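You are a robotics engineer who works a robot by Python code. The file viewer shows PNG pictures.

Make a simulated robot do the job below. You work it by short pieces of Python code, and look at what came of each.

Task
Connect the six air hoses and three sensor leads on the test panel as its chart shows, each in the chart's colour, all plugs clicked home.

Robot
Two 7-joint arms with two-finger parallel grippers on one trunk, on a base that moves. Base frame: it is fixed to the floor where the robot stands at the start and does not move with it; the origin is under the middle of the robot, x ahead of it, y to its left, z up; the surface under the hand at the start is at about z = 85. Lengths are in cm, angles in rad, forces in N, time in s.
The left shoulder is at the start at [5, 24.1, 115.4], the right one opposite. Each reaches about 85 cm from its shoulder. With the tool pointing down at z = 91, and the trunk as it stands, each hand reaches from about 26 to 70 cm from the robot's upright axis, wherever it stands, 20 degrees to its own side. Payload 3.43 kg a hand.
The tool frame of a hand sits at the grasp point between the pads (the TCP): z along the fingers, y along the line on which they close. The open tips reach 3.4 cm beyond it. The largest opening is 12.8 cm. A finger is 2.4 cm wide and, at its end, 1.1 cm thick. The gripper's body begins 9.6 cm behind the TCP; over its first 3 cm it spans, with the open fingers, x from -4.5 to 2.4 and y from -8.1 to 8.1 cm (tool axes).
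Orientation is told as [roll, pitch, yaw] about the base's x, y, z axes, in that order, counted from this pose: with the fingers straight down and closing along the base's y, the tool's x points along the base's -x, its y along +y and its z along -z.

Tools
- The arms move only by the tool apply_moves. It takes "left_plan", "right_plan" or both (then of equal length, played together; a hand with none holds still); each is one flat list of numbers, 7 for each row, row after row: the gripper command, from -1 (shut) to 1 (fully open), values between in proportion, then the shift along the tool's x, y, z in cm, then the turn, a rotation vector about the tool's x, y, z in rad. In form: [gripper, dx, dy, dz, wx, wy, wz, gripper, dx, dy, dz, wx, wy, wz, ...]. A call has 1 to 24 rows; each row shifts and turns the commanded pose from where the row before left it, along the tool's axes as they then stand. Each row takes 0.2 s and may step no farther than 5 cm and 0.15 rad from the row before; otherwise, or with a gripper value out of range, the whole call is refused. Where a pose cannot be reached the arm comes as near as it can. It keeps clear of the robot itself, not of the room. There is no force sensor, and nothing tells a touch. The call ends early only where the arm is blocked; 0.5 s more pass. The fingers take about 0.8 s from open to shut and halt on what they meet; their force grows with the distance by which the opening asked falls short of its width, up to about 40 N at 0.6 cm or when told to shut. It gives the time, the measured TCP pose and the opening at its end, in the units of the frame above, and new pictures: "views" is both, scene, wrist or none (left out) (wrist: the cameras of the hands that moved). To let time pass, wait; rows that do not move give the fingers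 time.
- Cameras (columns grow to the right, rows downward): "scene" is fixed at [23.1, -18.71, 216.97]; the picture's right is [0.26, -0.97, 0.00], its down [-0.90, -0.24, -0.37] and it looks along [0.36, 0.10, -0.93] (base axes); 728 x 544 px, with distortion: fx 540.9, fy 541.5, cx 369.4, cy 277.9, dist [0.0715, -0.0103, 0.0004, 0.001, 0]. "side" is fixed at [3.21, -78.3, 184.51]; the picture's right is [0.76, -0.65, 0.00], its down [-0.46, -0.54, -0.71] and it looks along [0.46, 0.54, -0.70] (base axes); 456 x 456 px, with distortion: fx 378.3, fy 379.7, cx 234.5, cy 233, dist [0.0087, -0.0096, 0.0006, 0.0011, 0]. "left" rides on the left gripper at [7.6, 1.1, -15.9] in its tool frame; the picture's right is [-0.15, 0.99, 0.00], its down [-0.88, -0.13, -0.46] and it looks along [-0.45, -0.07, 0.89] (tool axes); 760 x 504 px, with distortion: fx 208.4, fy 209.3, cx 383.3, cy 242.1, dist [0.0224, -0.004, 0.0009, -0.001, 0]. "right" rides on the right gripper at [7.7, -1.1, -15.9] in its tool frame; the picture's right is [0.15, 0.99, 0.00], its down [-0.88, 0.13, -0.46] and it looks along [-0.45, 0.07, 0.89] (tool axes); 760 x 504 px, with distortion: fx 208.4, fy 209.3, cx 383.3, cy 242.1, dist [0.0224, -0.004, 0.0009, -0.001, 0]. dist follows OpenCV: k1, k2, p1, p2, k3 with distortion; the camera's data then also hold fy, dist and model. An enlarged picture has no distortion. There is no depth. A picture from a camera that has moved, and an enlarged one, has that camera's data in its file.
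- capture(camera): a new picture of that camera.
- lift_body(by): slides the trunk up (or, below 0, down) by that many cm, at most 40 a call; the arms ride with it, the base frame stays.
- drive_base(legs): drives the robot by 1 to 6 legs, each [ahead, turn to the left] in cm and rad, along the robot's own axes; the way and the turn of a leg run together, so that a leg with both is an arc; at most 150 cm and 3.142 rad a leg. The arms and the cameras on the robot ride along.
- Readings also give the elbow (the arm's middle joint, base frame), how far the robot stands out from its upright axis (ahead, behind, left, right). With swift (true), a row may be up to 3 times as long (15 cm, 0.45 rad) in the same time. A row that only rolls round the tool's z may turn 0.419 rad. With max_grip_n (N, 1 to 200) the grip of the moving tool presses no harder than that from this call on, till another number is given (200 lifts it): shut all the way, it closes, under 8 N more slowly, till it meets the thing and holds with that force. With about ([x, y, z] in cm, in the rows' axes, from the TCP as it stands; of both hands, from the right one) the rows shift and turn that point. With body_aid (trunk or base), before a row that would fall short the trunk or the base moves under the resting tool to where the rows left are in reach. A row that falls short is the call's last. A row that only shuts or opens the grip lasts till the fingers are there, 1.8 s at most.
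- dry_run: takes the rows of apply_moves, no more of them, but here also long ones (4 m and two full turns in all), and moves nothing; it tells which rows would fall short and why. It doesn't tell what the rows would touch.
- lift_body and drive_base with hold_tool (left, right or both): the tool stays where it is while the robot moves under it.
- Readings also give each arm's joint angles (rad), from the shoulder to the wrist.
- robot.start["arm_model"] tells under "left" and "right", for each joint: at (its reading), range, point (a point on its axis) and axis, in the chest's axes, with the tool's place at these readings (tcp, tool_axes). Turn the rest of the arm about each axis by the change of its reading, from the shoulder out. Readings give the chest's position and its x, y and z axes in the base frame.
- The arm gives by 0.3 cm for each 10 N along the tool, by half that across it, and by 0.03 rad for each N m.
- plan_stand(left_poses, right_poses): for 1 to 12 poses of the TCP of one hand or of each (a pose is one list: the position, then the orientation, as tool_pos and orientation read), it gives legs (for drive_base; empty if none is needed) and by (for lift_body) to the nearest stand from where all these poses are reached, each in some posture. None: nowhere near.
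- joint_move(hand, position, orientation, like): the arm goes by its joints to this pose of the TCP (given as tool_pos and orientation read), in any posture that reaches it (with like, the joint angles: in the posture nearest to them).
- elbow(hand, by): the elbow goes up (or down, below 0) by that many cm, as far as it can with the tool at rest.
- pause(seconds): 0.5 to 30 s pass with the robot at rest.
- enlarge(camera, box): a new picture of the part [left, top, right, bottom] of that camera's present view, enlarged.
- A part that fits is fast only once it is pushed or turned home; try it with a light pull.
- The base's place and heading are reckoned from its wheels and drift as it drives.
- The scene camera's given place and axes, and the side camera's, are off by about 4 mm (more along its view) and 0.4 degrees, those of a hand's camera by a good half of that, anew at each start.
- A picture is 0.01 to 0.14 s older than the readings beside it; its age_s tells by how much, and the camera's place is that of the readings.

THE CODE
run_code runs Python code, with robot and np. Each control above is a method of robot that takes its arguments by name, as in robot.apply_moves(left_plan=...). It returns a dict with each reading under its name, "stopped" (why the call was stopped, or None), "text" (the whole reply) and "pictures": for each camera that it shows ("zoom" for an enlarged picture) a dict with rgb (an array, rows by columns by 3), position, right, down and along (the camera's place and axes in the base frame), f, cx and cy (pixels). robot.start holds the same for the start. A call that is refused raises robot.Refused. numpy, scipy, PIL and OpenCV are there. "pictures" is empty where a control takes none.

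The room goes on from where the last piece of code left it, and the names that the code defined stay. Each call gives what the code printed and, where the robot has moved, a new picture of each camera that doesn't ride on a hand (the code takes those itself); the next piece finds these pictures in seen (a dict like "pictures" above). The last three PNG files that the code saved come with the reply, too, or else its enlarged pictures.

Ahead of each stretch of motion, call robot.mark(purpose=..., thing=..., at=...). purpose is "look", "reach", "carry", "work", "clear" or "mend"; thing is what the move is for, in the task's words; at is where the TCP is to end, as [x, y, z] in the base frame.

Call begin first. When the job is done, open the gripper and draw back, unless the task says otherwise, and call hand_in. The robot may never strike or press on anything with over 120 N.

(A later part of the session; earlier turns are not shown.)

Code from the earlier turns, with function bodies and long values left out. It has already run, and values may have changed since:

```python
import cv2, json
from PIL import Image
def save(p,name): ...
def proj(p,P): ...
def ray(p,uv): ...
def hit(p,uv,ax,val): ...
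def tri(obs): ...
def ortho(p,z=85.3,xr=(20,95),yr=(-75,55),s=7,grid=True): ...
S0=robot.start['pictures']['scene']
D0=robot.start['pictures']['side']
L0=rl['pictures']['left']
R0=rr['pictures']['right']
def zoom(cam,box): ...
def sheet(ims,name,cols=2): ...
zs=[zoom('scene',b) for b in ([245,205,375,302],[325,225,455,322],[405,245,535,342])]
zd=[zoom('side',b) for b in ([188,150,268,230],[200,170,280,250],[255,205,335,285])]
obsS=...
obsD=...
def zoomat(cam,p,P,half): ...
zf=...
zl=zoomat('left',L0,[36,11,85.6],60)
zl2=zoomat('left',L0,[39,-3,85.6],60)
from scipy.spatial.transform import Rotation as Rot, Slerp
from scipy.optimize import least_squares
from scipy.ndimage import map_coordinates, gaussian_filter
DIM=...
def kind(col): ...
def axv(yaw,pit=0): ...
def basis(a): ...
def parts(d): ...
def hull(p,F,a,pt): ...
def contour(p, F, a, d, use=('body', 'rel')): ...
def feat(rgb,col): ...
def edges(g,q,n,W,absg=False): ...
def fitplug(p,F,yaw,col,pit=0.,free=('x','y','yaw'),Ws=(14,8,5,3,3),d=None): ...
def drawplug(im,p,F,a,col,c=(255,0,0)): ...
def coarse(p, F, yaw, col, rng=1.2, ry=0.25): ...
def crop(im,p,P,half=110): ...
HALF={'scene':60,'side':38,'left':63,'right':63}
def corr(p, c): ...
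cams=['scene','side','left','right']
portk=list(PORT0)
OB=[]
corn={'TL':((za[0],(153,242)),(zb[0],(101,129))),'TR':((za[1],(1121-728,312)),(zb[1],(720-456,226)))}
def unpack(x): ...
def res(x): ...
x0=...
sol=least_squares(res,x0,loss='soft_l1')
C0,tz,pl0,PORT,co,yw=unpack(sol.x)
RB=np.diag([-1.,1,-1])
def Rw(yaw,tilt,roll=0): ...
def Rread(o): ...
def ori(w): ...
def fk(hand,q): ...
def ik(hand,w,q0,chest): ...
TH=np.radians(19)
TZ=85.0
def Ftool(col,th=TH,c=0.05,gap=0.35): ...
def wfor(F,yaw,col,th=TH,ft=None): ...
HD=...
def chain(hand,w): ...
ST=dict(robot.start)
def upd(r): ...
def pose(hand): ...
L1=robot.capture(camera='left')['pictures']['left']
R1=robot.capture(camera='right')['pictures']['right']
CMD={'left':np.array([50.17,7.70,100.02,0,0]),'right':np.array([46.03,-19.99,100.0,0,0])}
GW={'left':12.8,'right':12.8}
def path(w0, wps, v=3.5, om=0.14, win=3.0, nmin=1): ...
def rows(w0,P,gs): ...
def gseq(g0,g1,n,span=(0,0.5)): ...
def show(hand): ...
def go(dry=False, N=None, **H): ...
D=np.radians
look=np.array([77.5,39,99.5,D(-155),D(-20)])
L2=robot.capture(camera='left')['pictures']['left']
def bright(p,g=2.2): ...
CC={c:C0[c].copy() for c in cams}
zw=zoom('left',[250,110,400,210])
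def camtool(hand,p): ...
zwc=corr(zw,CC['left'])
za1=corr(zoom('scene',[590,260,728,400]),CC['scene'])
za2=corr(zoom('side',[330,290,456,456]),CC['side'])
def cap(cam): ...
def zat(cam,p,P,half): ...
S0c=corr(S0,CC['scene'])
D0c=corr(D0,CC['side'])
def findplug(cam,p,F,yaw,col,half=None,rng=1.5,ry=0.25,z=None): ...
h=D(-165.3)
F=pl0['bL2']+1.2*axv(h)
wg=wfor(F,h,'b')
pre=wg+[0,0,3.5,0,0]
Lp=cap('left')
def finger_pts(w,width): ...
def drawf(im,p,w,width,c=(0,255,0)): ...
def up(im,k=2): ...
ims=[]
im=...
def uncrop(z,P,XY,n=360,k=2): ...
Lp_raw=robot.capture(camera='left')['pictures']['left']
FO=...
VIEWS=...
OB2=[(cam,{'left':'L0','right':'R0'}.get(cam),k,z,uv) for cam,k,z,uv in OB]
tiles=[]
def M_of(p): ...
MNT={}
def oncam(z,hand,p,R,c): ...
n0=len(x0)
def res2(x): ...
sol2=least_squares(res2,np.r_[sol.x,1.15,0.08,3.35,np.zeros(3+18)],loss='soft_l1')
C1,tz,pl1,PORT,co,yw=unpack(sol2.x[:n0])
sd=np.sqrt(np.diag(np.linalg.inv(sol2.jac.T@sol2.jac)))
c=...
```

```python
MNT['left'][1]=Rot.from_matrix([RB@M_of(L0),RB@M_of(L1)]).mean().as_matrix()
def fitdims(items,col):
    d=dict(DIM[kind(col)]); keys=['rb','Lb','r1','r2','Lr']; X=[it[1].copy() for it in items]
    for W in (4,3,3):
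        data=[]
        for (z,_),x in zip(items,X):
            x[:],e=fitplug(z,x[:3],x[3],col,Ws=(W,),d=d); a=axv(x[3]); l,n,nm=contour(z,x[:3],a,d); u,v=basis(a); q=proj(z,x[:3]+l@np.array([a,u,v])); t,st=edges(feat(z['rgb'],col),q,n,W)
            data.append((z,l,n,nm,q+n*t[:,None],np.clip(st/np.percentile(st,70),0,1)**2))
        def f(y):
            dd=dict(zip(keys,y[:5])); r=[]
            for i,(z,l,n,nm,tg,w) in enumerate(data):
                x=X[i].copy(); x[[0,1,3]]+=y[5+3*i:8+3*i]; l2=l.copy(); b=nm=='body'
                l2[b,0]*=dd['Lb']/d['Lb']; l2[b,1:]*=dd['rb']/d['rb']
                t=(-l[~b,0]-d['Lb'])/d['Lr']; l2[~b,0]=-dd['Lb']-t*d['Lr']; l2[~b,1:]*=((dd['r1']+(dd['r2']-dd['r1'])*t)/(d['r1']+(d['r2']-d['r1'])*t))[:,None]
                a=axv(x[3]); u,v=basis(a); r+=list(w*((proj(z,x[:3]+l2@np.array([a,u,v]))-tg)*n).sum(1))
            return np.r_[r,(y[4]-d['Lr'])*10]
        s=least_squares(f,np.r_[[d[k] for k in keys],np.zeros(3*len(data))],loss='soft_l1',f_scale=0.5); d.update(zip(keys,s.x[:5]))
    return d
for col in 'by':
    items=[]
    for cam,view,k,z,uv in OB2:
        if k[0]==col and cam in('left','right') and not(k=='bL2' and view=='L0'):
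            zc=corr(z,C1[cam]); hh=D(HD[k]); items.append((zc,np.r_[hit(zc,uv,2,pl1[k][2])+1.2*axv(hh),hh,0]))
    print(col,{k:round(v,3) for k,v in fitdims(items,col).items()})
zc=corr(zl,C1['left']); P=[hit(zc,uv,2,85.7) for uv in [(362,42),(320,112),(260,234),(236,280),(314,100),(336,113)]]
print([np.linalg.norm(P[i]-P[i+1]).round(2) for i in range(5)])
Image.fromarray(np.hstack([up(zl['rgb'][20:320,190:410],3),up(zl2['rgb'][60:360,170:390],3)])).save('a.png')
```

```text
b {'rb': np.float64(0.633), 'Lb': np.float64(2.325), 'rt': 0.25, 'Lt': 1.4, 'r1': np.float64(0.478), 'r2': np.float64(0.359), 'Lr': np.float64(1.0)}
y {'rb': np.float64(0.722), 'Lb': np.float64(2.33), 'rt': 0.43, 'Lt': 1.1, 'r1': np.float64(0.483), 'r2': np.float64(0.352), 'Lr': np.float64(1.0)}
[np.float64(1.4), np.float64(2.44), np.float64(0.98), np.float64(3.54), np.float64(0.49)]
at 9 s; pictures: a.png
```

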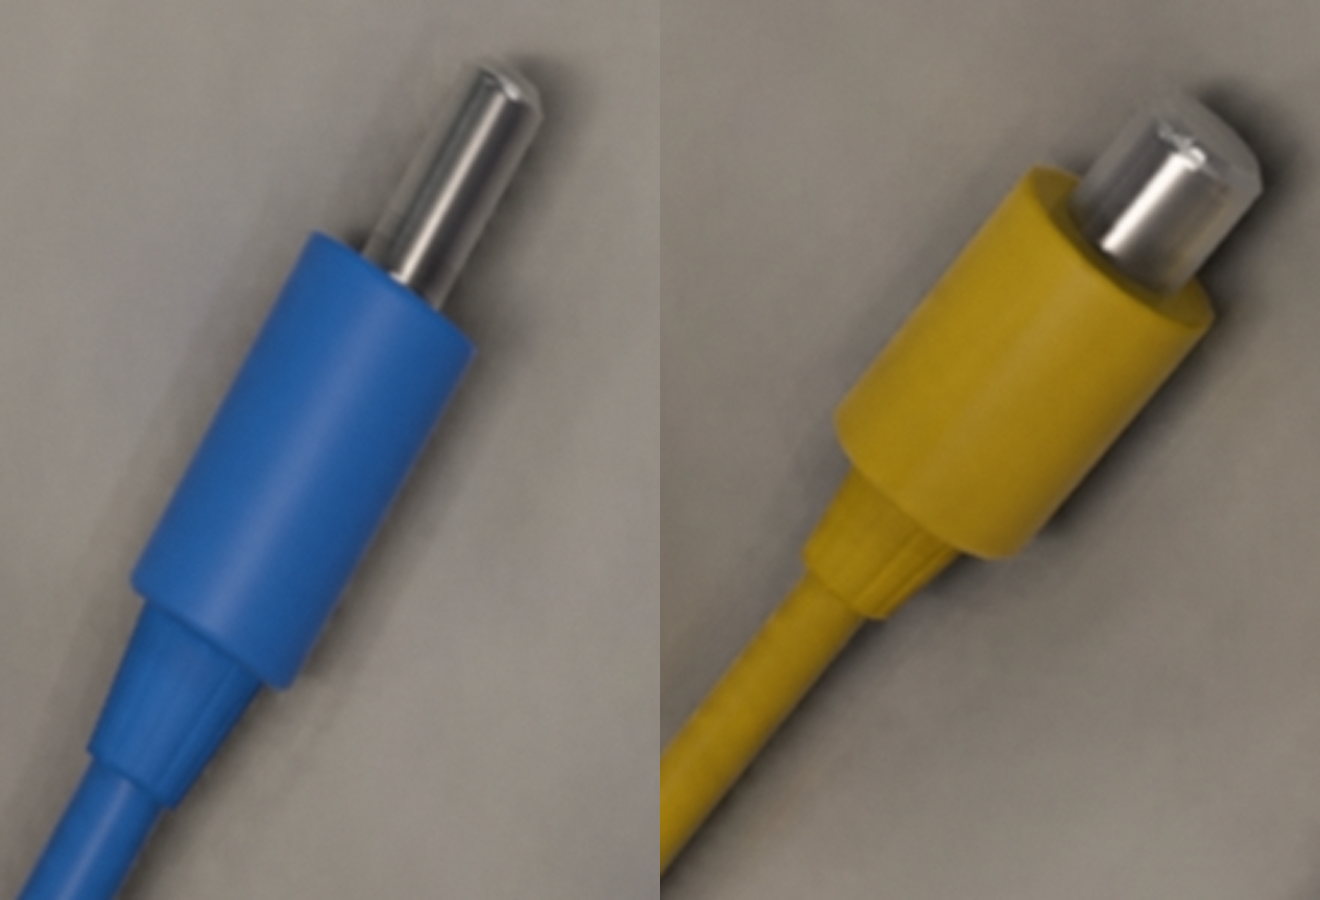

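```python
CC={c:C1[c].copy() for c in cams}; TZ=85.1
DIM['h'].update(rb=0.625,Lb=2.35,r1=0.47,r2=0.35,Lr=0.95,rt=0.28,Lt=1.42); DIM['s'].update(rb=0.72,Lb=2.35,r1=0.48,r2=0.35,Lr=0.95,rt=0.43,Lt=1.1)
RBP={'h':0.6,'s':0.7}
def Ftool(col,th=TH,c=0.03,gap=0.35):
    a=np.array([-np.cos(th),0,np.sin(th)]); u=np.array([-np.sin(th),0,-np.cos(th)])
    return np.array([1.2,0,3.4])+a*(2.4*np.cos(th)+gap)+u*(RBP[kind(col)]-c)
def findplug(cam,p,F,yaw,col,half=None,rng=1.5,ry=0.25,z=None):
    F=np.array([F[0],F[1],(TZ+RBP[kind(col)]) if z is None else z]); zz=zat(cam,p,F-axv(yaw),half or HALF[cam])
    F1,h1=coarse(zz,F,yaw,col,rng,ry); x,e=fitplug(zz,F1,h1,col,Ws=(6,4,3,3))
    im=drawplug(bright(zz,1.4),zz,x[:3],axv(x[3]),col); print(cam,'plug',x[:3],round(np.degrees(x[3]),1),'res',round(e,2))
    return x,im,zz
S0c=corr(S0,CC['scene']); D0c=corr(D0,CC['side']); FIX={'scene':S0c,'side':D0c}
Lp=cap('left'); x,im,zz=findplug('left',Lp,F,h,'b'); x2,_,_=findplug('scene',S0c,F,h,'b'); x3,_,_=findplug('side',D0c,F,h,'b')
Fg=(x[:3]+x2[:3]+x3[:3])/3; hg=(x[3]+x2[3]+x3[3])/3
wg=wfor(Fg,hg,'b'); print(wg)
def grip(hand,w,N=None,n=1):
    kw={hand+'_plan':[float(np.clip(w/6.4-1,-1,1)),0,0,0,0,0,0]*n}
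    if N is not None: kw['max_grip_n']=N
    r=upd(robot.apply_moves(**kw)); GW[hand]=w
    if r['stopped']: print('STOPPED',r['stopped'])
    show(hand); return r
go(left=dict(wps=[wg],v=1.6,win=2))
Lg=cap('left'); x4,im4,zz4=findplug('left',Lg,Fg,hg,'b',rng=0.5)
grip('left',0)
ims=[]
def views(hand,P,F=None,a=None,col=None,camsl=None,n=300,fing=False,gam=1.5):
    ims=[]; Z={}
    for cam in (camsl or ('scene','side',hand)):
        p=FIX[cam] if cam in FIX else cap(cam)
        z=zat(cam,p,P,HALF[cam]); Z[cam]=z; im=bright(z,gam); u,v=proj(z,P)
        zu=dict(z); zu['f']=z['f']*2; zu['cx']=(z['cx']-u)*2+n-0.5; zu['cy']=(z['cy']-v)*2+n-0.5
        im=up(cv2.getRectSubPix(im,(n,n),(float(u),float(v)))); zu['rgb']=im.copy(); Z[cam+'2']=zu
        if F is not None: drawplug(im,zu,F,a,col)
        if fing: drawf(im,zu,CMD[hand],ST[hand+'_width'])
        ims.append(im)
    return ims,Z
ims,Z=views('left',Fg,Fg,axv(hg),'b',n=240); sheet(ims,'b.png',3); Image.fromarray(im4).save('a.png')
```

```text
left plug [44.15 20.06 85.7 ] -164.3 res 0.39
scene plug [44.27 20.17 85.7 ] -164.0 res 0.17
side plug [44.29 20.23 85.7 ] -165.0 res 0.11
[46.73 20.85 88.74 -2.87  0.33]
left cmd [46.73 20.85 88.74] [-164.45   19.  ] err [0.07 0.04 0.05] [0.002, 0.002, -0.005] w 3.2 q [ 1.37  0.81 -1.44  1.73  1.74 -1.71 -1.94] elb [34.08, 45.18, 111.02] chest z 115.25 t 10.8
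left plug [44.28 20.17 85.7 ] -164.5 res 0.43
left cmd [46.73 20.85 88.74] [-164.45   19.  ] err [0.06 0.05 0.04] [0.004, 0.005, 0.005] w 1.13 q [ 1.37  0.81 -1.44  1.73  1.74 -1.71 -1.93] elb [33.87, 45.19, 110.96] chest z 115.25 t 11.5
at 12 s; pictures: scene, side, b.png, a.png
```

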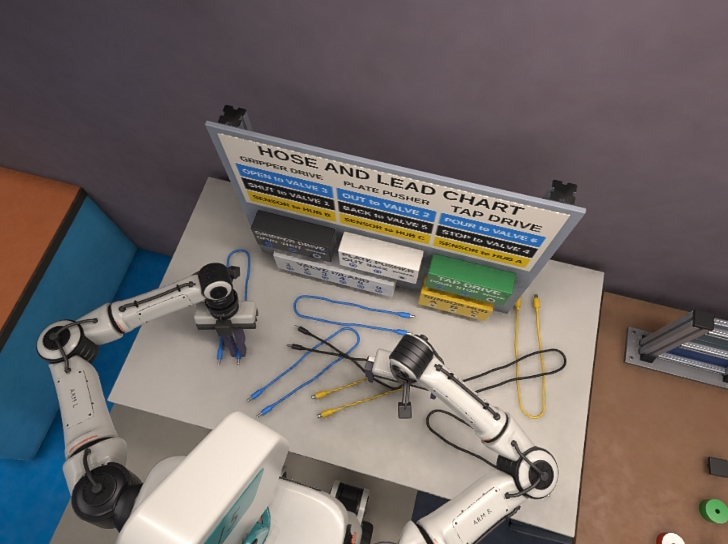

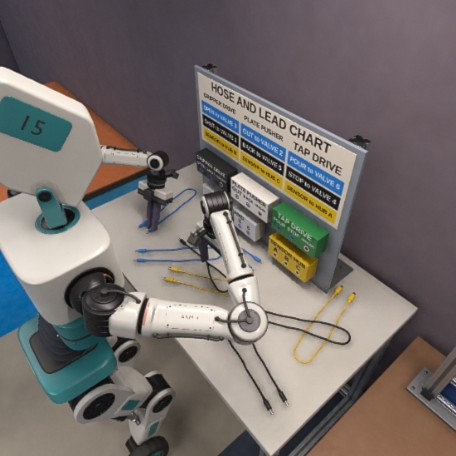

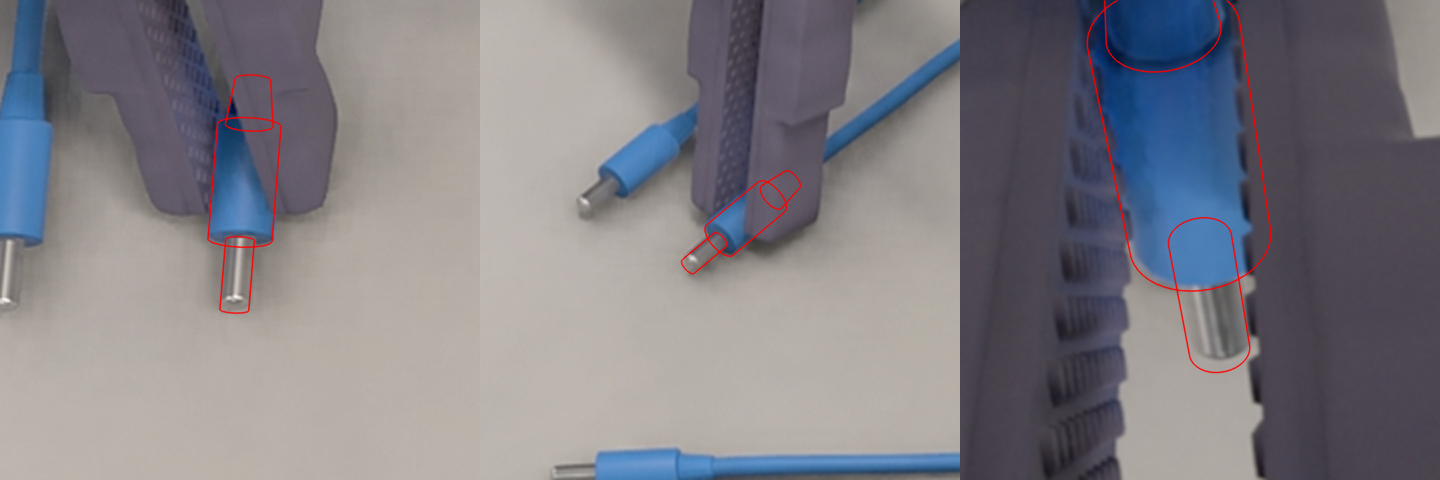

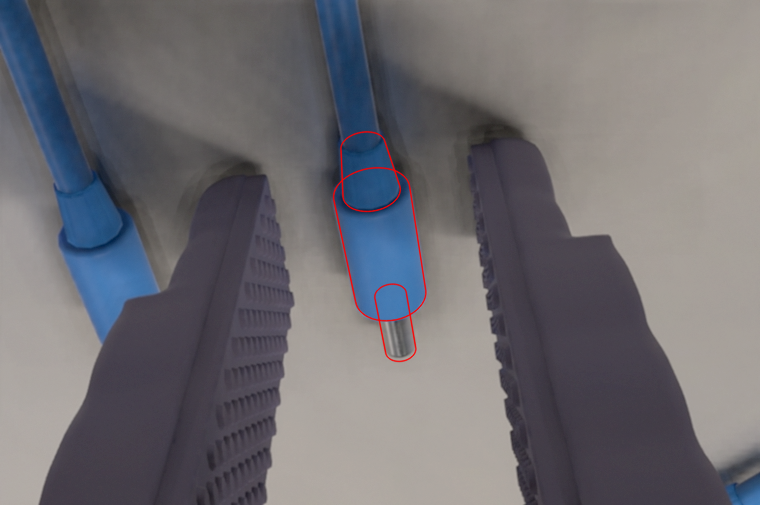

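```python
def incam(p,F,a): M=M_of(p); return M.T@(F-p['position']),M.T@a
def fromcam(p,Fc,ac): M=M_of(p); return p['position']+M@Fc,M@ac
HELD={'left':incam(zz4,x4[:3],axv(x4[3]))}; Zg=Z
PYAW=-0.004
def wport(k,col,back): return wfor(PORT[k]-back*axv(PYAW),PYAW,col)
pre=wport('V2','b',2.7)
robot.mark(purpose='carry',thing='blue hose plug to VALVE 2',at=wport('V2','b',0)[:3].tolist())
w0=CMD['left']
go(left=dict(wps=[(w0+[0,0,2.5,D(5),0],2.5),[46.5,15,96,D(-110),TH],[53,10,96.5,D(-45),TH],pre+[-2.5,0,0.3,0,0],(pre,2)],om=0.148,win=2.5))
Lq=cap('left'); Fh,ah=fromcam(Lq,*HELD['left']); print(Fh,ah)
ims,Z=views('left',PORT['V2']-[1.5,0,0],Fh,ah,'b',n=300); sheet(ims,'b.png',3); save(Lq,'a.png')
```

```text
left cmd [62.79  9.43 94.59] [-0.23 19.  ] err [-0.03  0.08 -0.04] [-0.001, -0.002, 0.001] w 1.13 q [ 1.57  0.45 -1.53  1.59  1.26 -1.47  1.14] elb [40.46, 35.89, 115.72] chest z 115.72 t 16.8
[65.46  9.4  91.45] [ 1. -0. -0.]
at 17 s; pictures: scene, side, b.png, a.png
```

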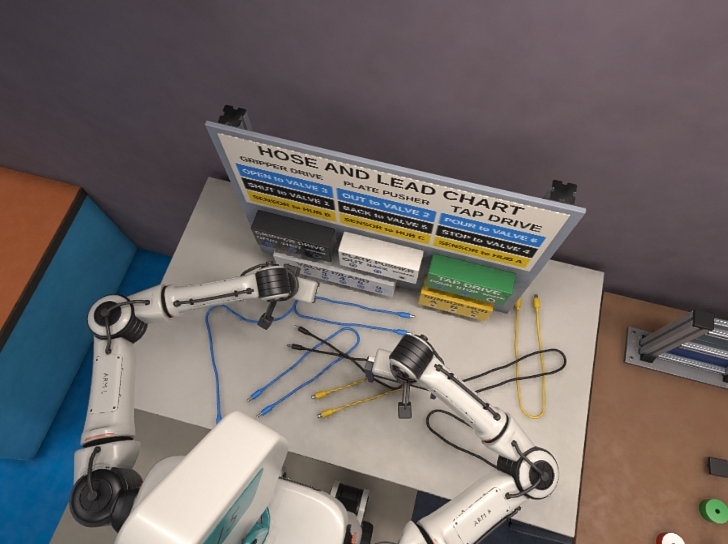

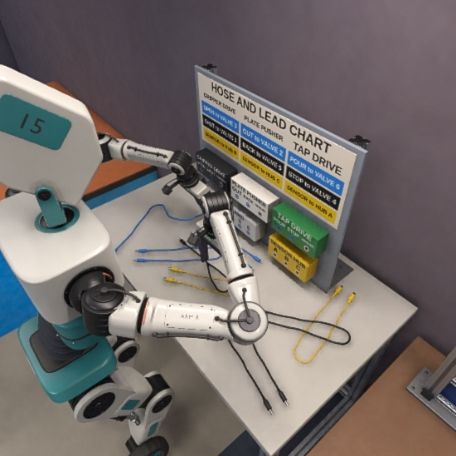

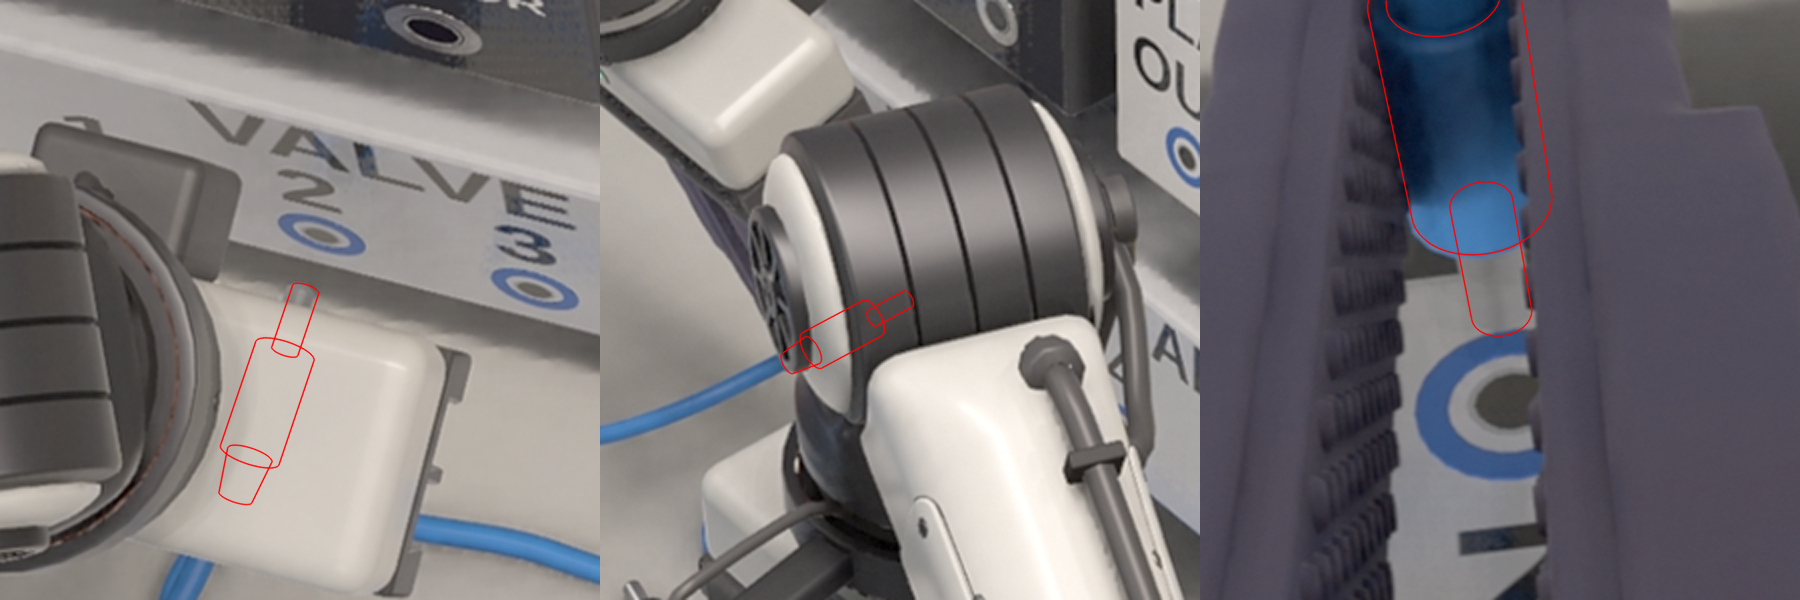

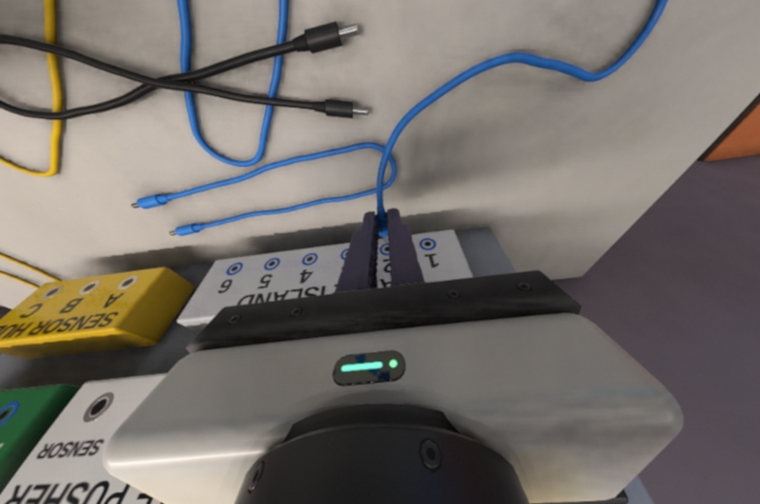

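```python
SENS=('GS','PS','TS','A','B','C')
def patch(z,P,R=1.5,s=40):
    t=np.arange(-int(R*s),int(R*s)+1)/s; Y,Zz=np.meshgrid(-t,-t); G=np.stack([np.zeros_like(Y),Y,Zz],-1)+P
    uv=proj(z,G).astype(np.float32); return cv2.remap(z['rgb'],uv[...,0],uv[...,1],cv2.INTER_CUBIC)
ZP={}; tiles=[]
for k in ['V1','V2','V4','V5','V6','A','B','C','PS']:
    ZP[k]=zat('left',Lq,PORT[k],63); pt=patch(ZP[k],PORT[k]); tiles.append(up(pt,2))
    if k in('V1','A','PS'):
        pol=cv2.warpPolar(pt,(60,180),(60,60),60,cv2.WARP_POLAR_LINEAR)
sheet(tiles,'a.png',5)
zz=zat('scene',S0c,[30,21,85.5],60); zz2=zat('side',D0c,[30,21,85.5],38); sheet([zz,zz2],'b.png')
```

```text
at 20 s; pictures: a.png, b.png
```

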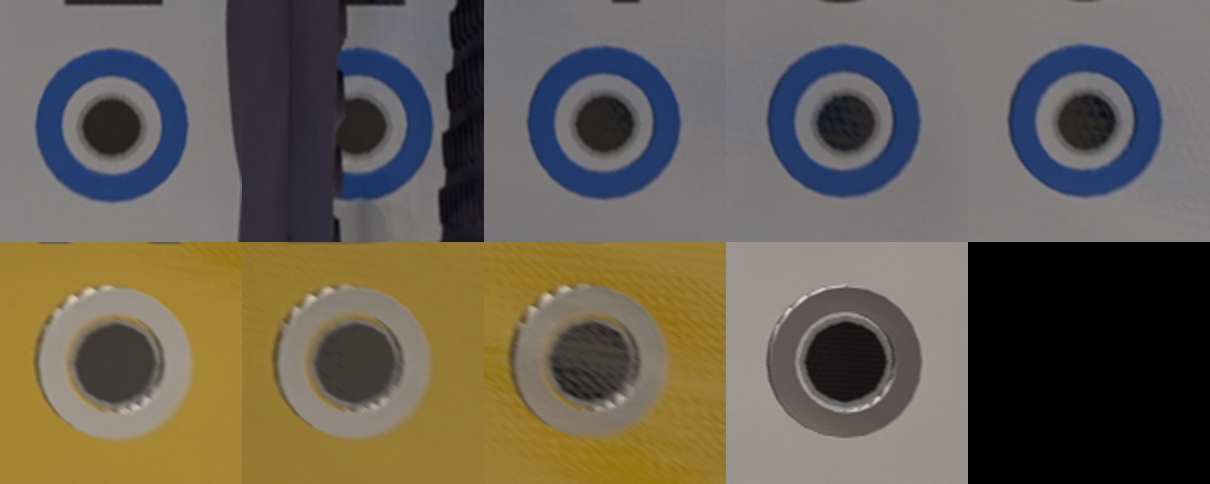

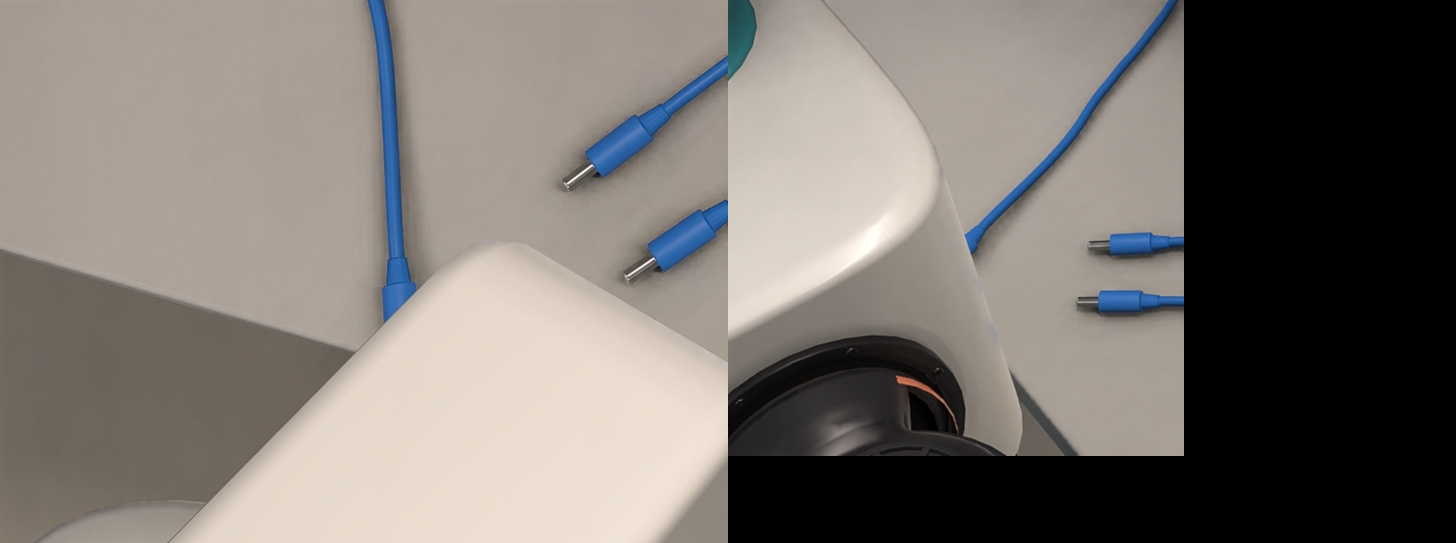

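```python
def ringfit(z,P,k,srch=0.7):
    s=40; R=1.2+srch; pt=patch(z,P,R,s); c0=(pt.shape[0]-1)/2; f=pt.astype(float)
    if k in SENS: g=-gaussian_filter(np.log(f.sum(-1)+30),1.0)*100; circ=[(0.51,1)]
    else:
        g=gaussian_filter(f[...,2]-f[...,0],1.0); circ=[(0.95,1),(0.62,-1)]
    ph=np.linspace(0,2*np.pi,72,endpoint=False); n=np.stack([np.cos(ph),np.sin(ph)],1)
    gs=np.arange(-srch*s,srch*s+1,2); G=np.array([[i,j] for i in gs for j in gs])+c0; sc=0
    for r,sg in circ:
        a=G[:,None]+n*(r*s-2); b=G[:,None]+n*(r*s+2)
        d=sg*(map_coordinates(g,[a[...,1],a[...,0]],order=1)-map_coordinates(g,[b[...,1],b[...,0]],order=1)); sc=sc+np.sqrt(np.clip(d,0,40)).mean(1)
    c=G[np.argmax(sc)]
    for W in(4,3):
        T=[];N=[];Rr=[];S=[]
        for r,sg in circ:
            q=c+n*r*s; t,st=edges(sg*g,q,n,W); T.append(q+n*t[:,None]); Rr.append(np.full(72,r*s)); S.append(st)
        T=np.vstack(T);Rr=np.concatenate(Rr);S=np.concatenate(S); w=np.clip(S/np.percentile(S,85),0,1)**2
        so=least_squares(lambda c:w*(np.linalg.norm(T-c,axis=1)-Rr),c,loss='cauchy',f_scale=0.7); c=so.x
    frac=np.mean((w>0.25)&(np.abs(np.linalg.norm(T-c,axis=1)-Rr)<1.5))
    im=up(pt,2)
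    for r,sg in circ: cv2.circle(im,tuple(np.round((c*2+0.5)*16).astype(int)),int(r*s*2*16),(255,0,0),1,cv2.LINE_AA,4)
    cv2.putText(im,'%s %.2f'%(k,frac),(3,16),0,0.6,(255,255,0),1)
    return P+np.array([0,-(c[0]-c0)/s,-(c[1]-c0)/s]),frac,im
PV=[] # stored port views: (hand, stated+corrected camera, {port:(zoom,uv,frac)})
def portview(hand,p,ks,srch=0.7,minf=0.42):
    O={};tiles=[]
    for k in ks:
        uv=proj(p,PORT[k]); 
        if not(5<uv[0]<755 and 5<uv[1]<499): continue
        z=zat(hand,p,PORT[k],63); Q,fr,im=ringfit(z,PORT[k],k,srch); tiles.append(im)
        if fr>minf: O[k]=({a:b for a,b in z.items() if a!='rgb'},proj(z,Q),fr)
    return O,tiles
def pnp(O,sp=0.15,sr=0.002):
    def f(c):
        r=list(c/np.array([sp]*3+[sr]*3))
        for k,(z,uv,fr) in O.items():
            zc=corr(z,c); px=np.linalg.norm(proj(z,PORT[k]+[0,0,0.025])-proj(z,PORT[k]))+0.4; r+=list((proj(zc,PORT[k])-uv)/px*min(1,fr/0.7))
        return np.array(r)
    s=least_squares(f,np.zeros(6),loss='soft_l1'); return s.x
O,tiles=portview('left',Lq,['V1','V2','V4','V5','V6','A','B','C','PS']); sheet(tiles,'a.png',5); PV.append(('left',O))
c=pnp(O); print(c[:3],np.degrees(c[3:]))
for k,(z,uv,fr) in O.items(): print(k,round(fr,2),hit(z,uv,0,PORT[k][0])-PORT[k],hit(corr(z,c),uv,0,PORT[k][0])-PORT[k])
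Lqc=corr(Lq,c); print('plug',fromcam(Lqc,*HELD['left']),'port',PORT['V2'])
# plug outline in the hand now vs at the grasp
def hz(hand,p): 
    box=[320,185,446,269] if hand=='left' else [320,185,446,269]
    return corr(zoom(hand,box),CC[hand])
zh=hz('left',Lq); Fh,ah=fromcam(zh,*HELD['left']); im=bright(zh,1.3)[120:400,270:510]
zu=dict(zh); zu['f']*=3; zu['cx']=(zh['cx']-270)*3+1; zu['cy']=(zh['cy']-120)*3+1; im=up(im,3); im2=drawplug(im.copy(),zu,Fh,ah,'b')
g0=Zg['left']; F0,a0=fromcam(g0,*HELD['left']); u0=proj(g0,F0)-proj(zh,Fh); im0=up(cv2.getRectSubPix(bright(g0,1.3),(240,280),(float(389.5+u0[0]),float(259.5+u0[1]))),3); im0=drawplug(im0,zu,Fh,ah,'b')
sheet([im0,im2,im],'b.png',3)
```

```text
[0.01 0.03 0.11] [-0.01 -0.18  0.05]
V1 1.0 [ 0.    0.11 -0.05] [ 0.    0.01 -0.02]
V2 0.58 [ 0.    0.07 -0.04] [ 0.    0.   -0.01]
V4 1.0 [ 0.    0.01 -0.02] [ 0.   -0.03  0.  ]
V5 1.0 [0.   0.03 0.  ] [0.   0.   0.02]
V6 1.0 [0.   0.04 0.01] [0.   0.01 0.02]
A 0.9 [ 0.    0.06 -0.02] [ 0.   -0.01 -0.02]
B 0.89 [ 0.    0.08 -0.01] [ 0.   -0.02 -0.02]
C 0.75 [0.   0.17 0.02] [0.   0.03 0.01]
PS 1.0 [0.   0.02 0.02] [0.   0.   0.01]
plug (array([65.56,  9.33, 91.39]), array([ 1.  , -0.01, -0.  ])) port [68.08  9.41 91.56]
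at 21 s; pictures: a.png
```

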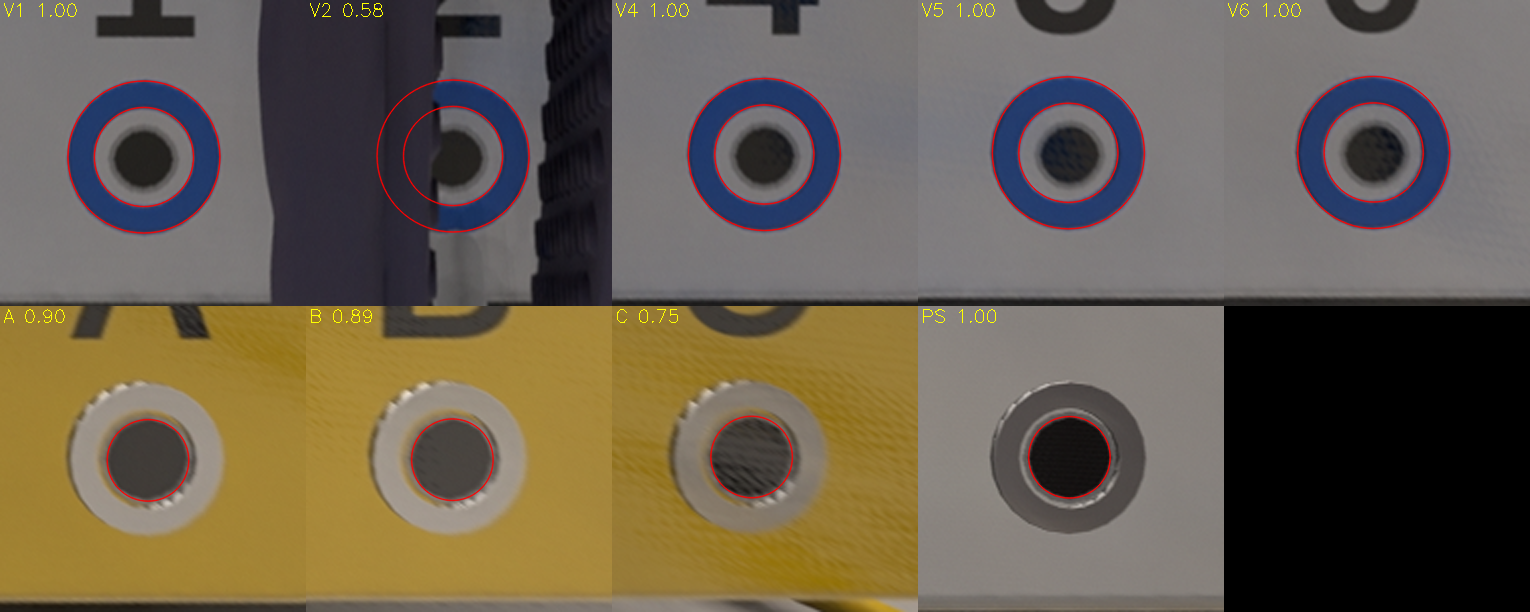

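View /workdir/runs/start0/b.png

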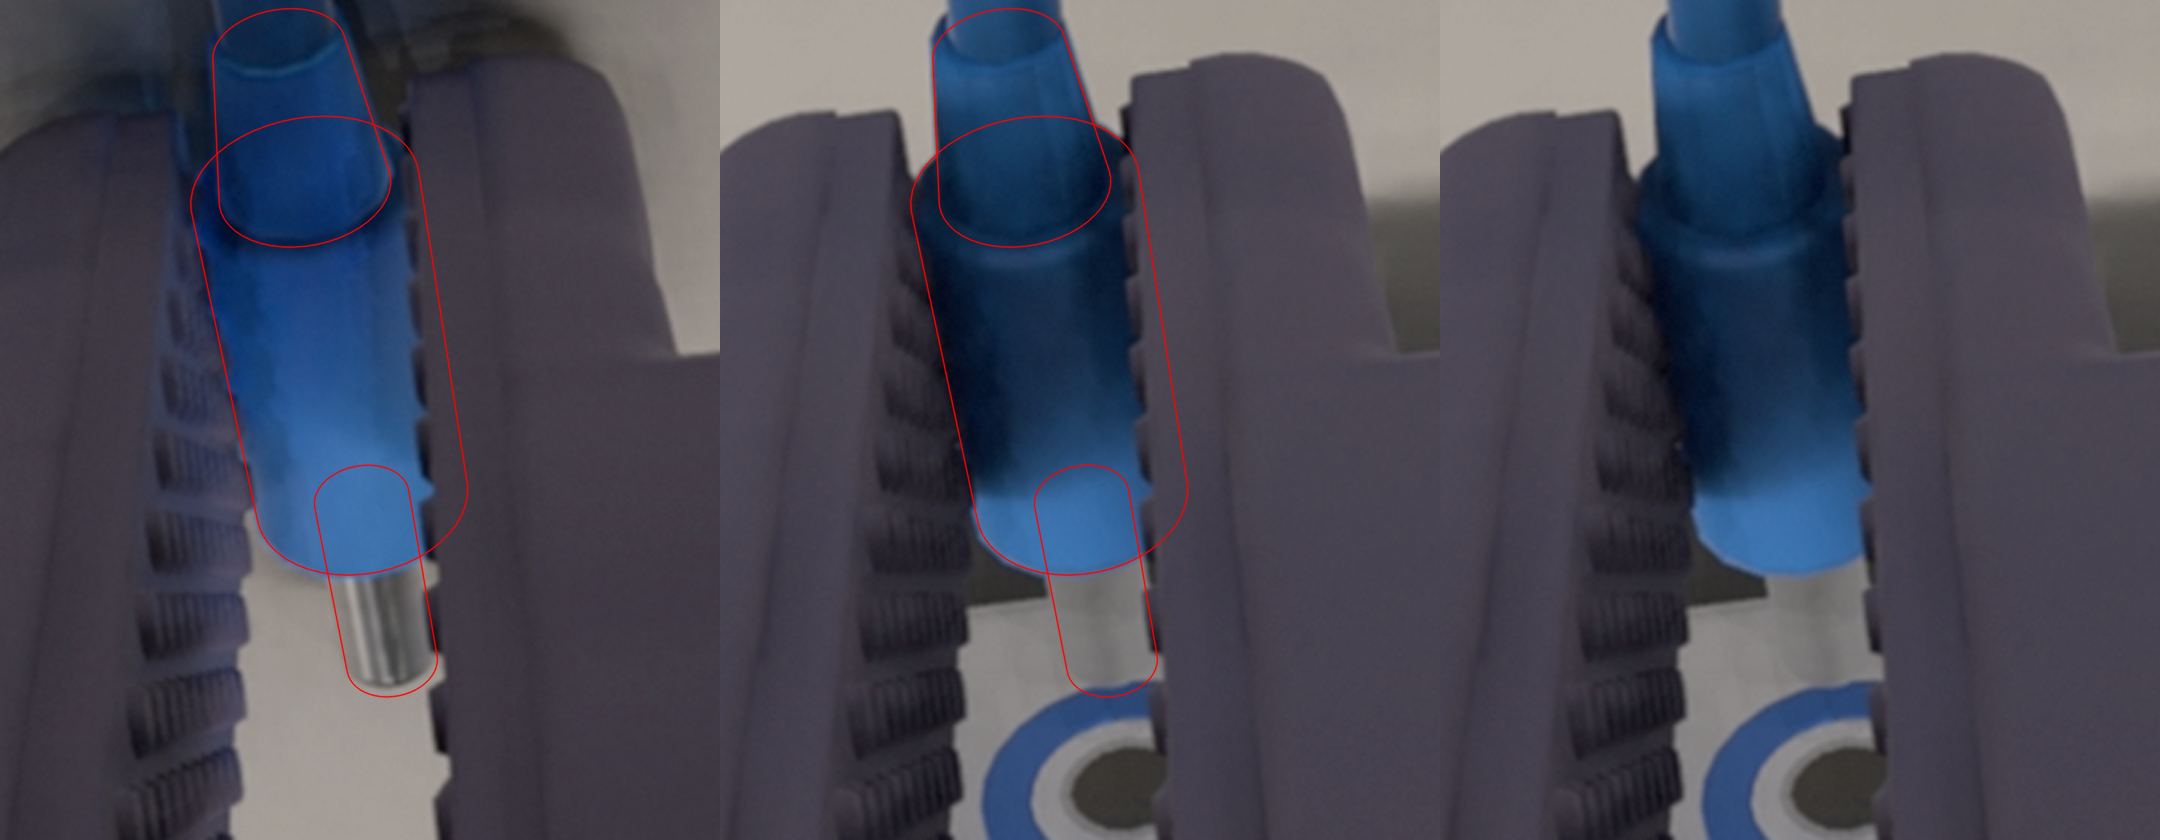

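```python
def inhand(hand,p,col,c=np.zeros(6),draw=True):
    zh=corr(hz(hand,p),c); Fh,ah=fromcam(zh,*HELD[hand]); u,v=proj(zh,Fh-0.3*ah); u=int(u)-110; v=int(v)-150
    im=up(bright(zh,1.4)[v:v+300,u:u+220],2); zu=dict(zh); zu['f']*=2; zu['cx']=(zh['cx']-u)*2+.5; zu['cy']=(zh['cy']-v)*2+.5
    return [drawplug(im.copy(),zu,Fh,ah,col),im]
def check(hand,k,col,ks,srch=0.5,name='a.png',extra=()):
    p=cap(hand); O,tiles=portview(hand,p,ks,srch); c=pnp(O); pc=corr(p,c); F,a=fromcam(pc,*HELD[hand]); F0,_=fromcam(p,*HELD[hand])
    print('used',{j:round(O[j][2],2) for j in O},'c',c[:3],np.degrees(c[3:])); print('plug-port (pnp)',F-PORT[k],'axis',a,'(stated)',F0-PORT[k])
    ims=inhand(hand,p,col,c)+list(extra); sheet(ims,name,4); return F,a,p,O
def shift(hand,d,v=0.8,win=1.5,**kw):
    return go(**{hand:dict(wps=[CMD[hand]+np.r_[d,0,0]],v=v,win=win)},**kw)
robot.mark(purpose='work',thing='blue hose plug into VALVE 2',at=wport('V2','b',0)[:3].tolist())
w0=CMD['left'].copy()
go(left=dict(wps=[w0+[0.8,0.05,0.12,0,0],w0+[2.58+0.05,0.04,0.12,0,0]],v=0.6,win=1.5))
KS=['V1','V4','V5','V6','A','B','C','PS']
F,a,p,O=check('left','V2','b',KS)
```

```text
left cmd [65.42  9.47 94.71] [-0.23 19.  ] err [-0.59 -0.12 -0.09] [-0.003, 0.013, -0.004] w 1.13 q [ 1.56  0.41 -1.52  1.46  1.28 -1.46  1.06] elb [40.92, 34.56, 115.56] chest z 115.7 t 22.6
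used {'V1': np.float64(1.0), 'V4': np.float64(1.0), 'V5': np.float64(1.0), 'V6': np.float64(1.0), 'A': np.float64(0.94), 'B': np.float64(0.94), 'C': np.float64(0.92), 'PS': np.float64(1.0)} c [-0.01  0.1   0.05] [-0.04 -0.17 -0.09]
plug-port (pnp) [-0.5   0.01 -0.  ] axis [ 1.   -0.01 -0.01] (stated) [-0.6   0.11 -0.05]
at 23 s; pictures: scene, side, a.png
```

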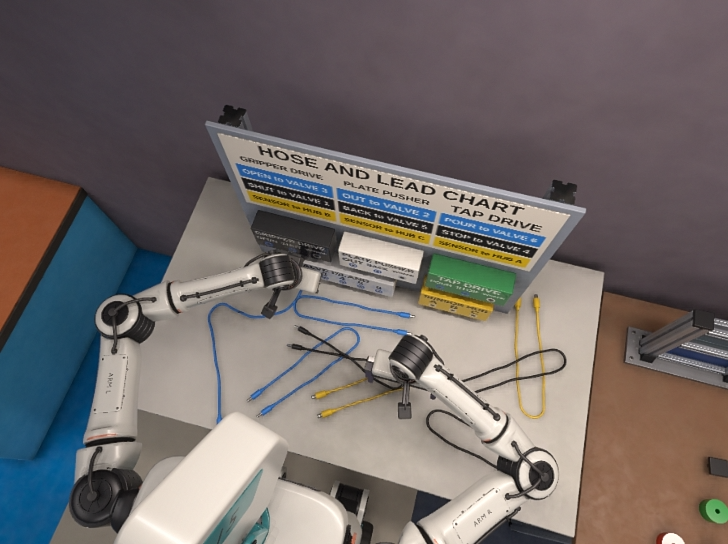

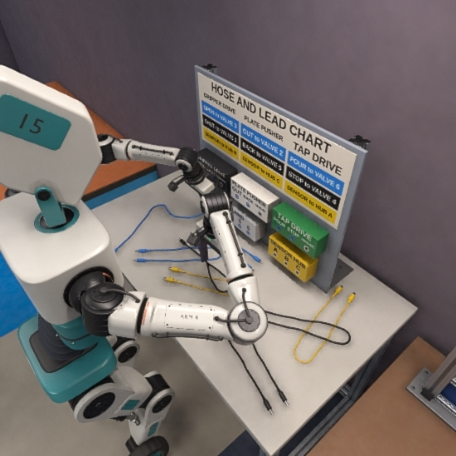

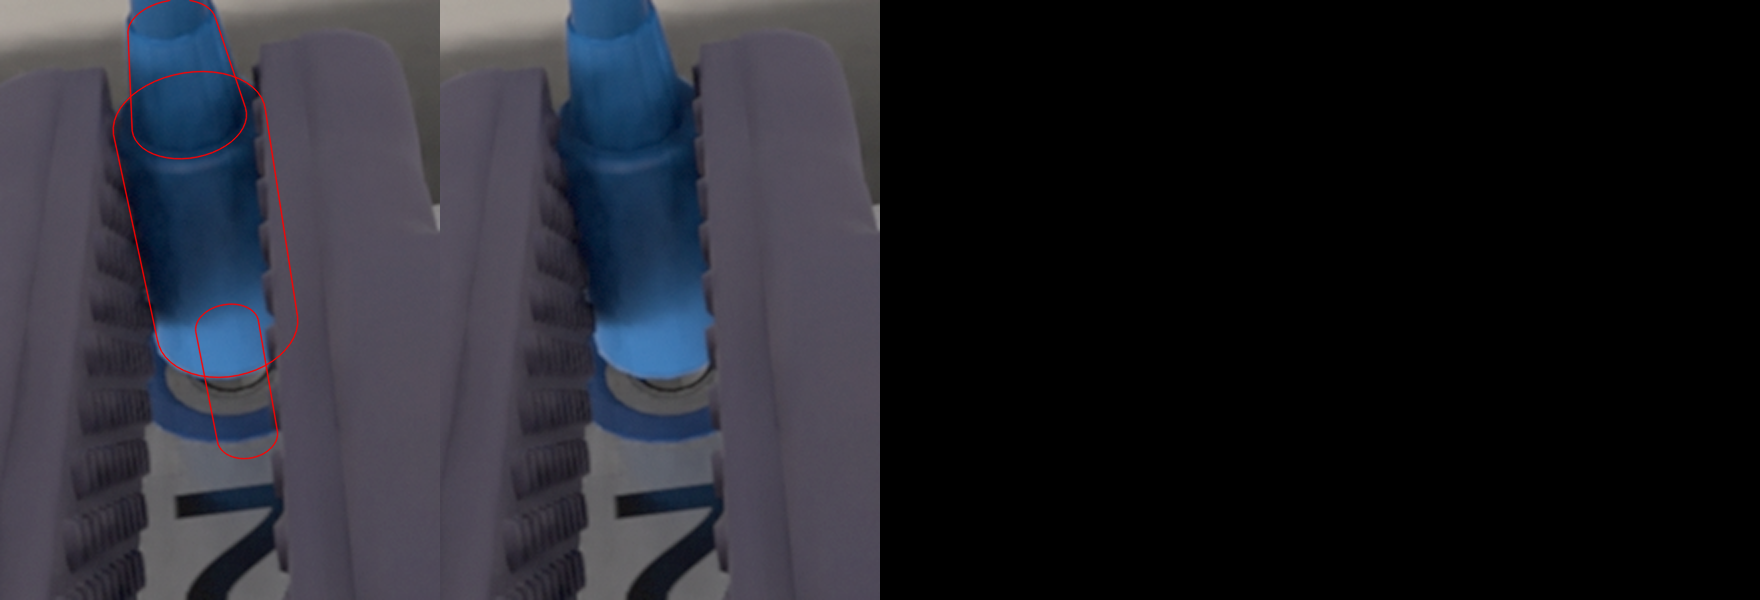

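```python
print(ST['chest position'],ST['chest axes'],ST['robot x, y, heading'])
shift('left',[0.4,0,0],v=0.3,win=1)
print(ST['chest position'],ST['chest axes'],ST['robot x, y, heading'])
F,a,p,O=check('left','V2','b',KS)
```

```text
[6.74, 0.09, 115.7] [[1.0, 0.0004, 0.0009], [-0.0004, 1.0, -0.0001], [-0.0009, 0.0001, 1.0]] [6.74, -0.31, -0.003]
left cmd [65.82  9.47 94.71] [-0.23 19.  ] err [-0.45 -0.02 -0.09] [0.0, 0.017, -0.006] w 1.13 q [ 1.56  0.4  -1.51  1.44  1.29 -1.46  1.04] elb [41.14, 34.35, 115.63] chest z 115.69 t 23.5
[6.77, 0.09, 115.69] [[1.0, 0.0002, 0.0008], [-0.0002, 1.0, 0.0], [-0.0008, 0.0, 1.0]] [6.75, -0.32, -0.003]
used {'V1': np.float64(1.0), 'V4': np.float64(1.0), 'V5': np.float64(1.0), 'V6': np.float64(1.0), 'A': np.float64(0.93), 'B': np.float64(0.92), 'C': np.float64(0.93), 'PS': np.float64(1.0)} c [0.13 0.05 0.06] [-0.03 -0.21 -0.07]
plug-port (pnp) [-0.1   0.01  0.  ] axis [ 1.   -0.01 -0.02] (stated) [-0.19 -0.02  0.  ]
at 24 s; pictures: scene, side, a.png
```

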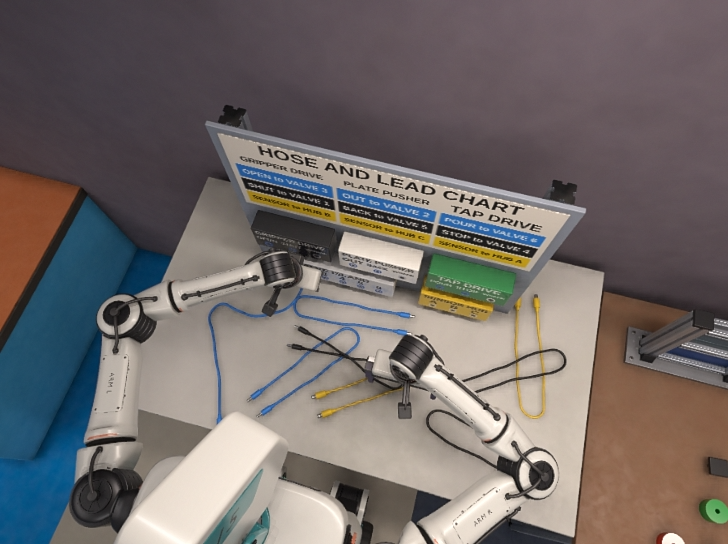

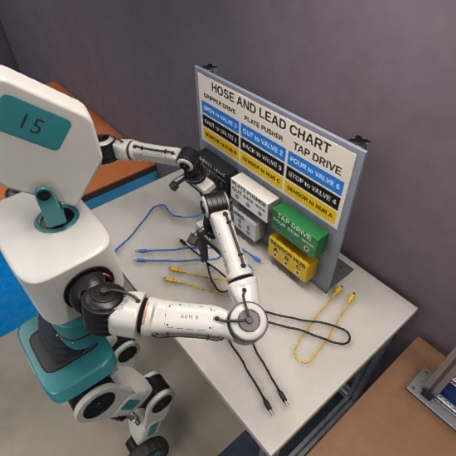

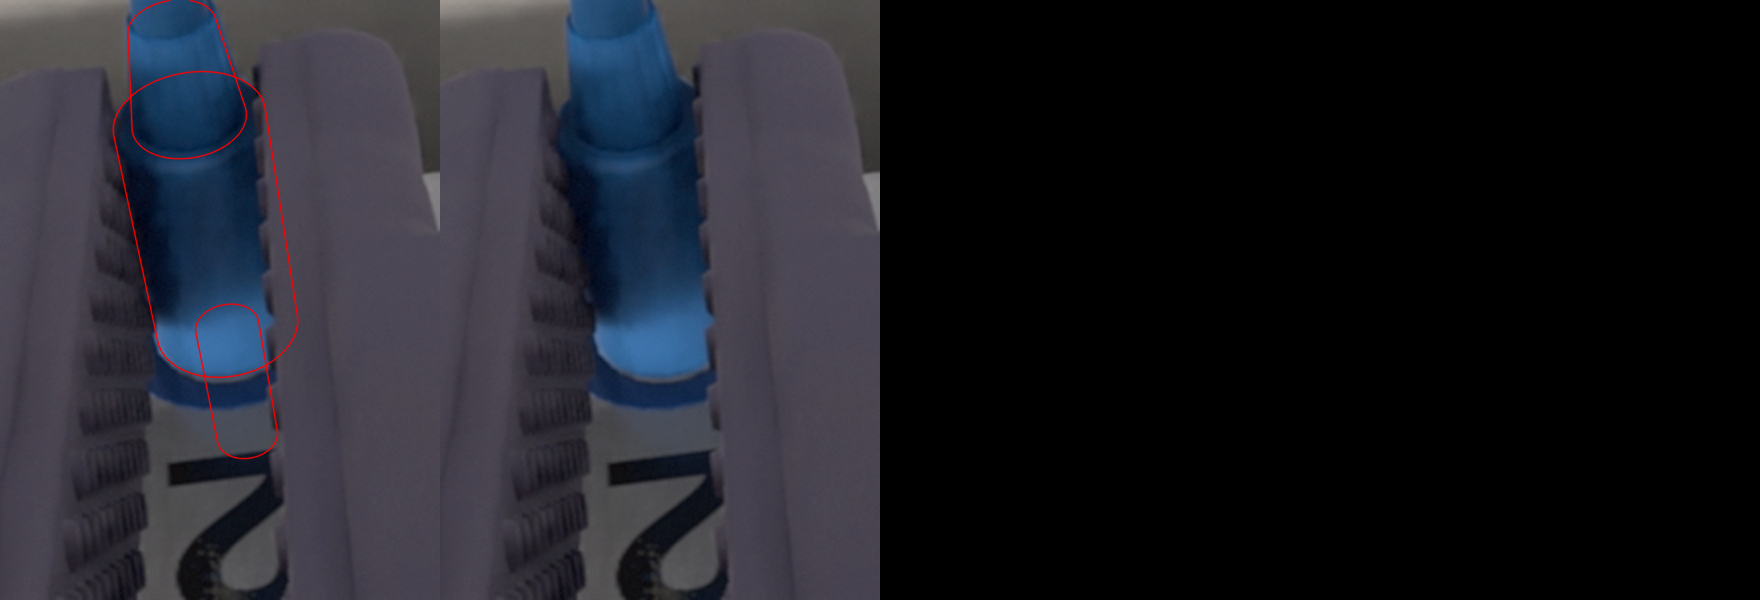

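```python
shift('left',[0.3,0,0],v=0.3,win=1)
F,a,p,O=check('left','V2','b',KS)
```

```text
left cmd [66.12  9.47 94.71] [-0.23 19.  ] err [-0.68 -0.12 -0.11] [-0.002, 0.019, -0.005] w 1.13 q [ 1.56  0.39 -1.51  1.43  1.29 -1.46  1.03] elb [41.25, 34.05, 115.73] chest z 115.7 t 24.3
used {'V1': np.float64(1.0), 'V4': np.float64(1.0), 'V5': np.float64(1.0), 'V6': np.float64(1.0), 'A': np.float64(0.92), 'B': np.float64(0.92), 'C': np.float64(0.86), 'PS': np.float64(1.0)} c [0.07 0.14 0.14] [-0.06 -0.22  0.02]
plug-port (pnp) [0.01 0.   0.  ] axis [ 1.   -0.01 -0.02] (stated) [-0.2   0.05 -0.01]
at 24 s; pictures: scene, side, a.png
```

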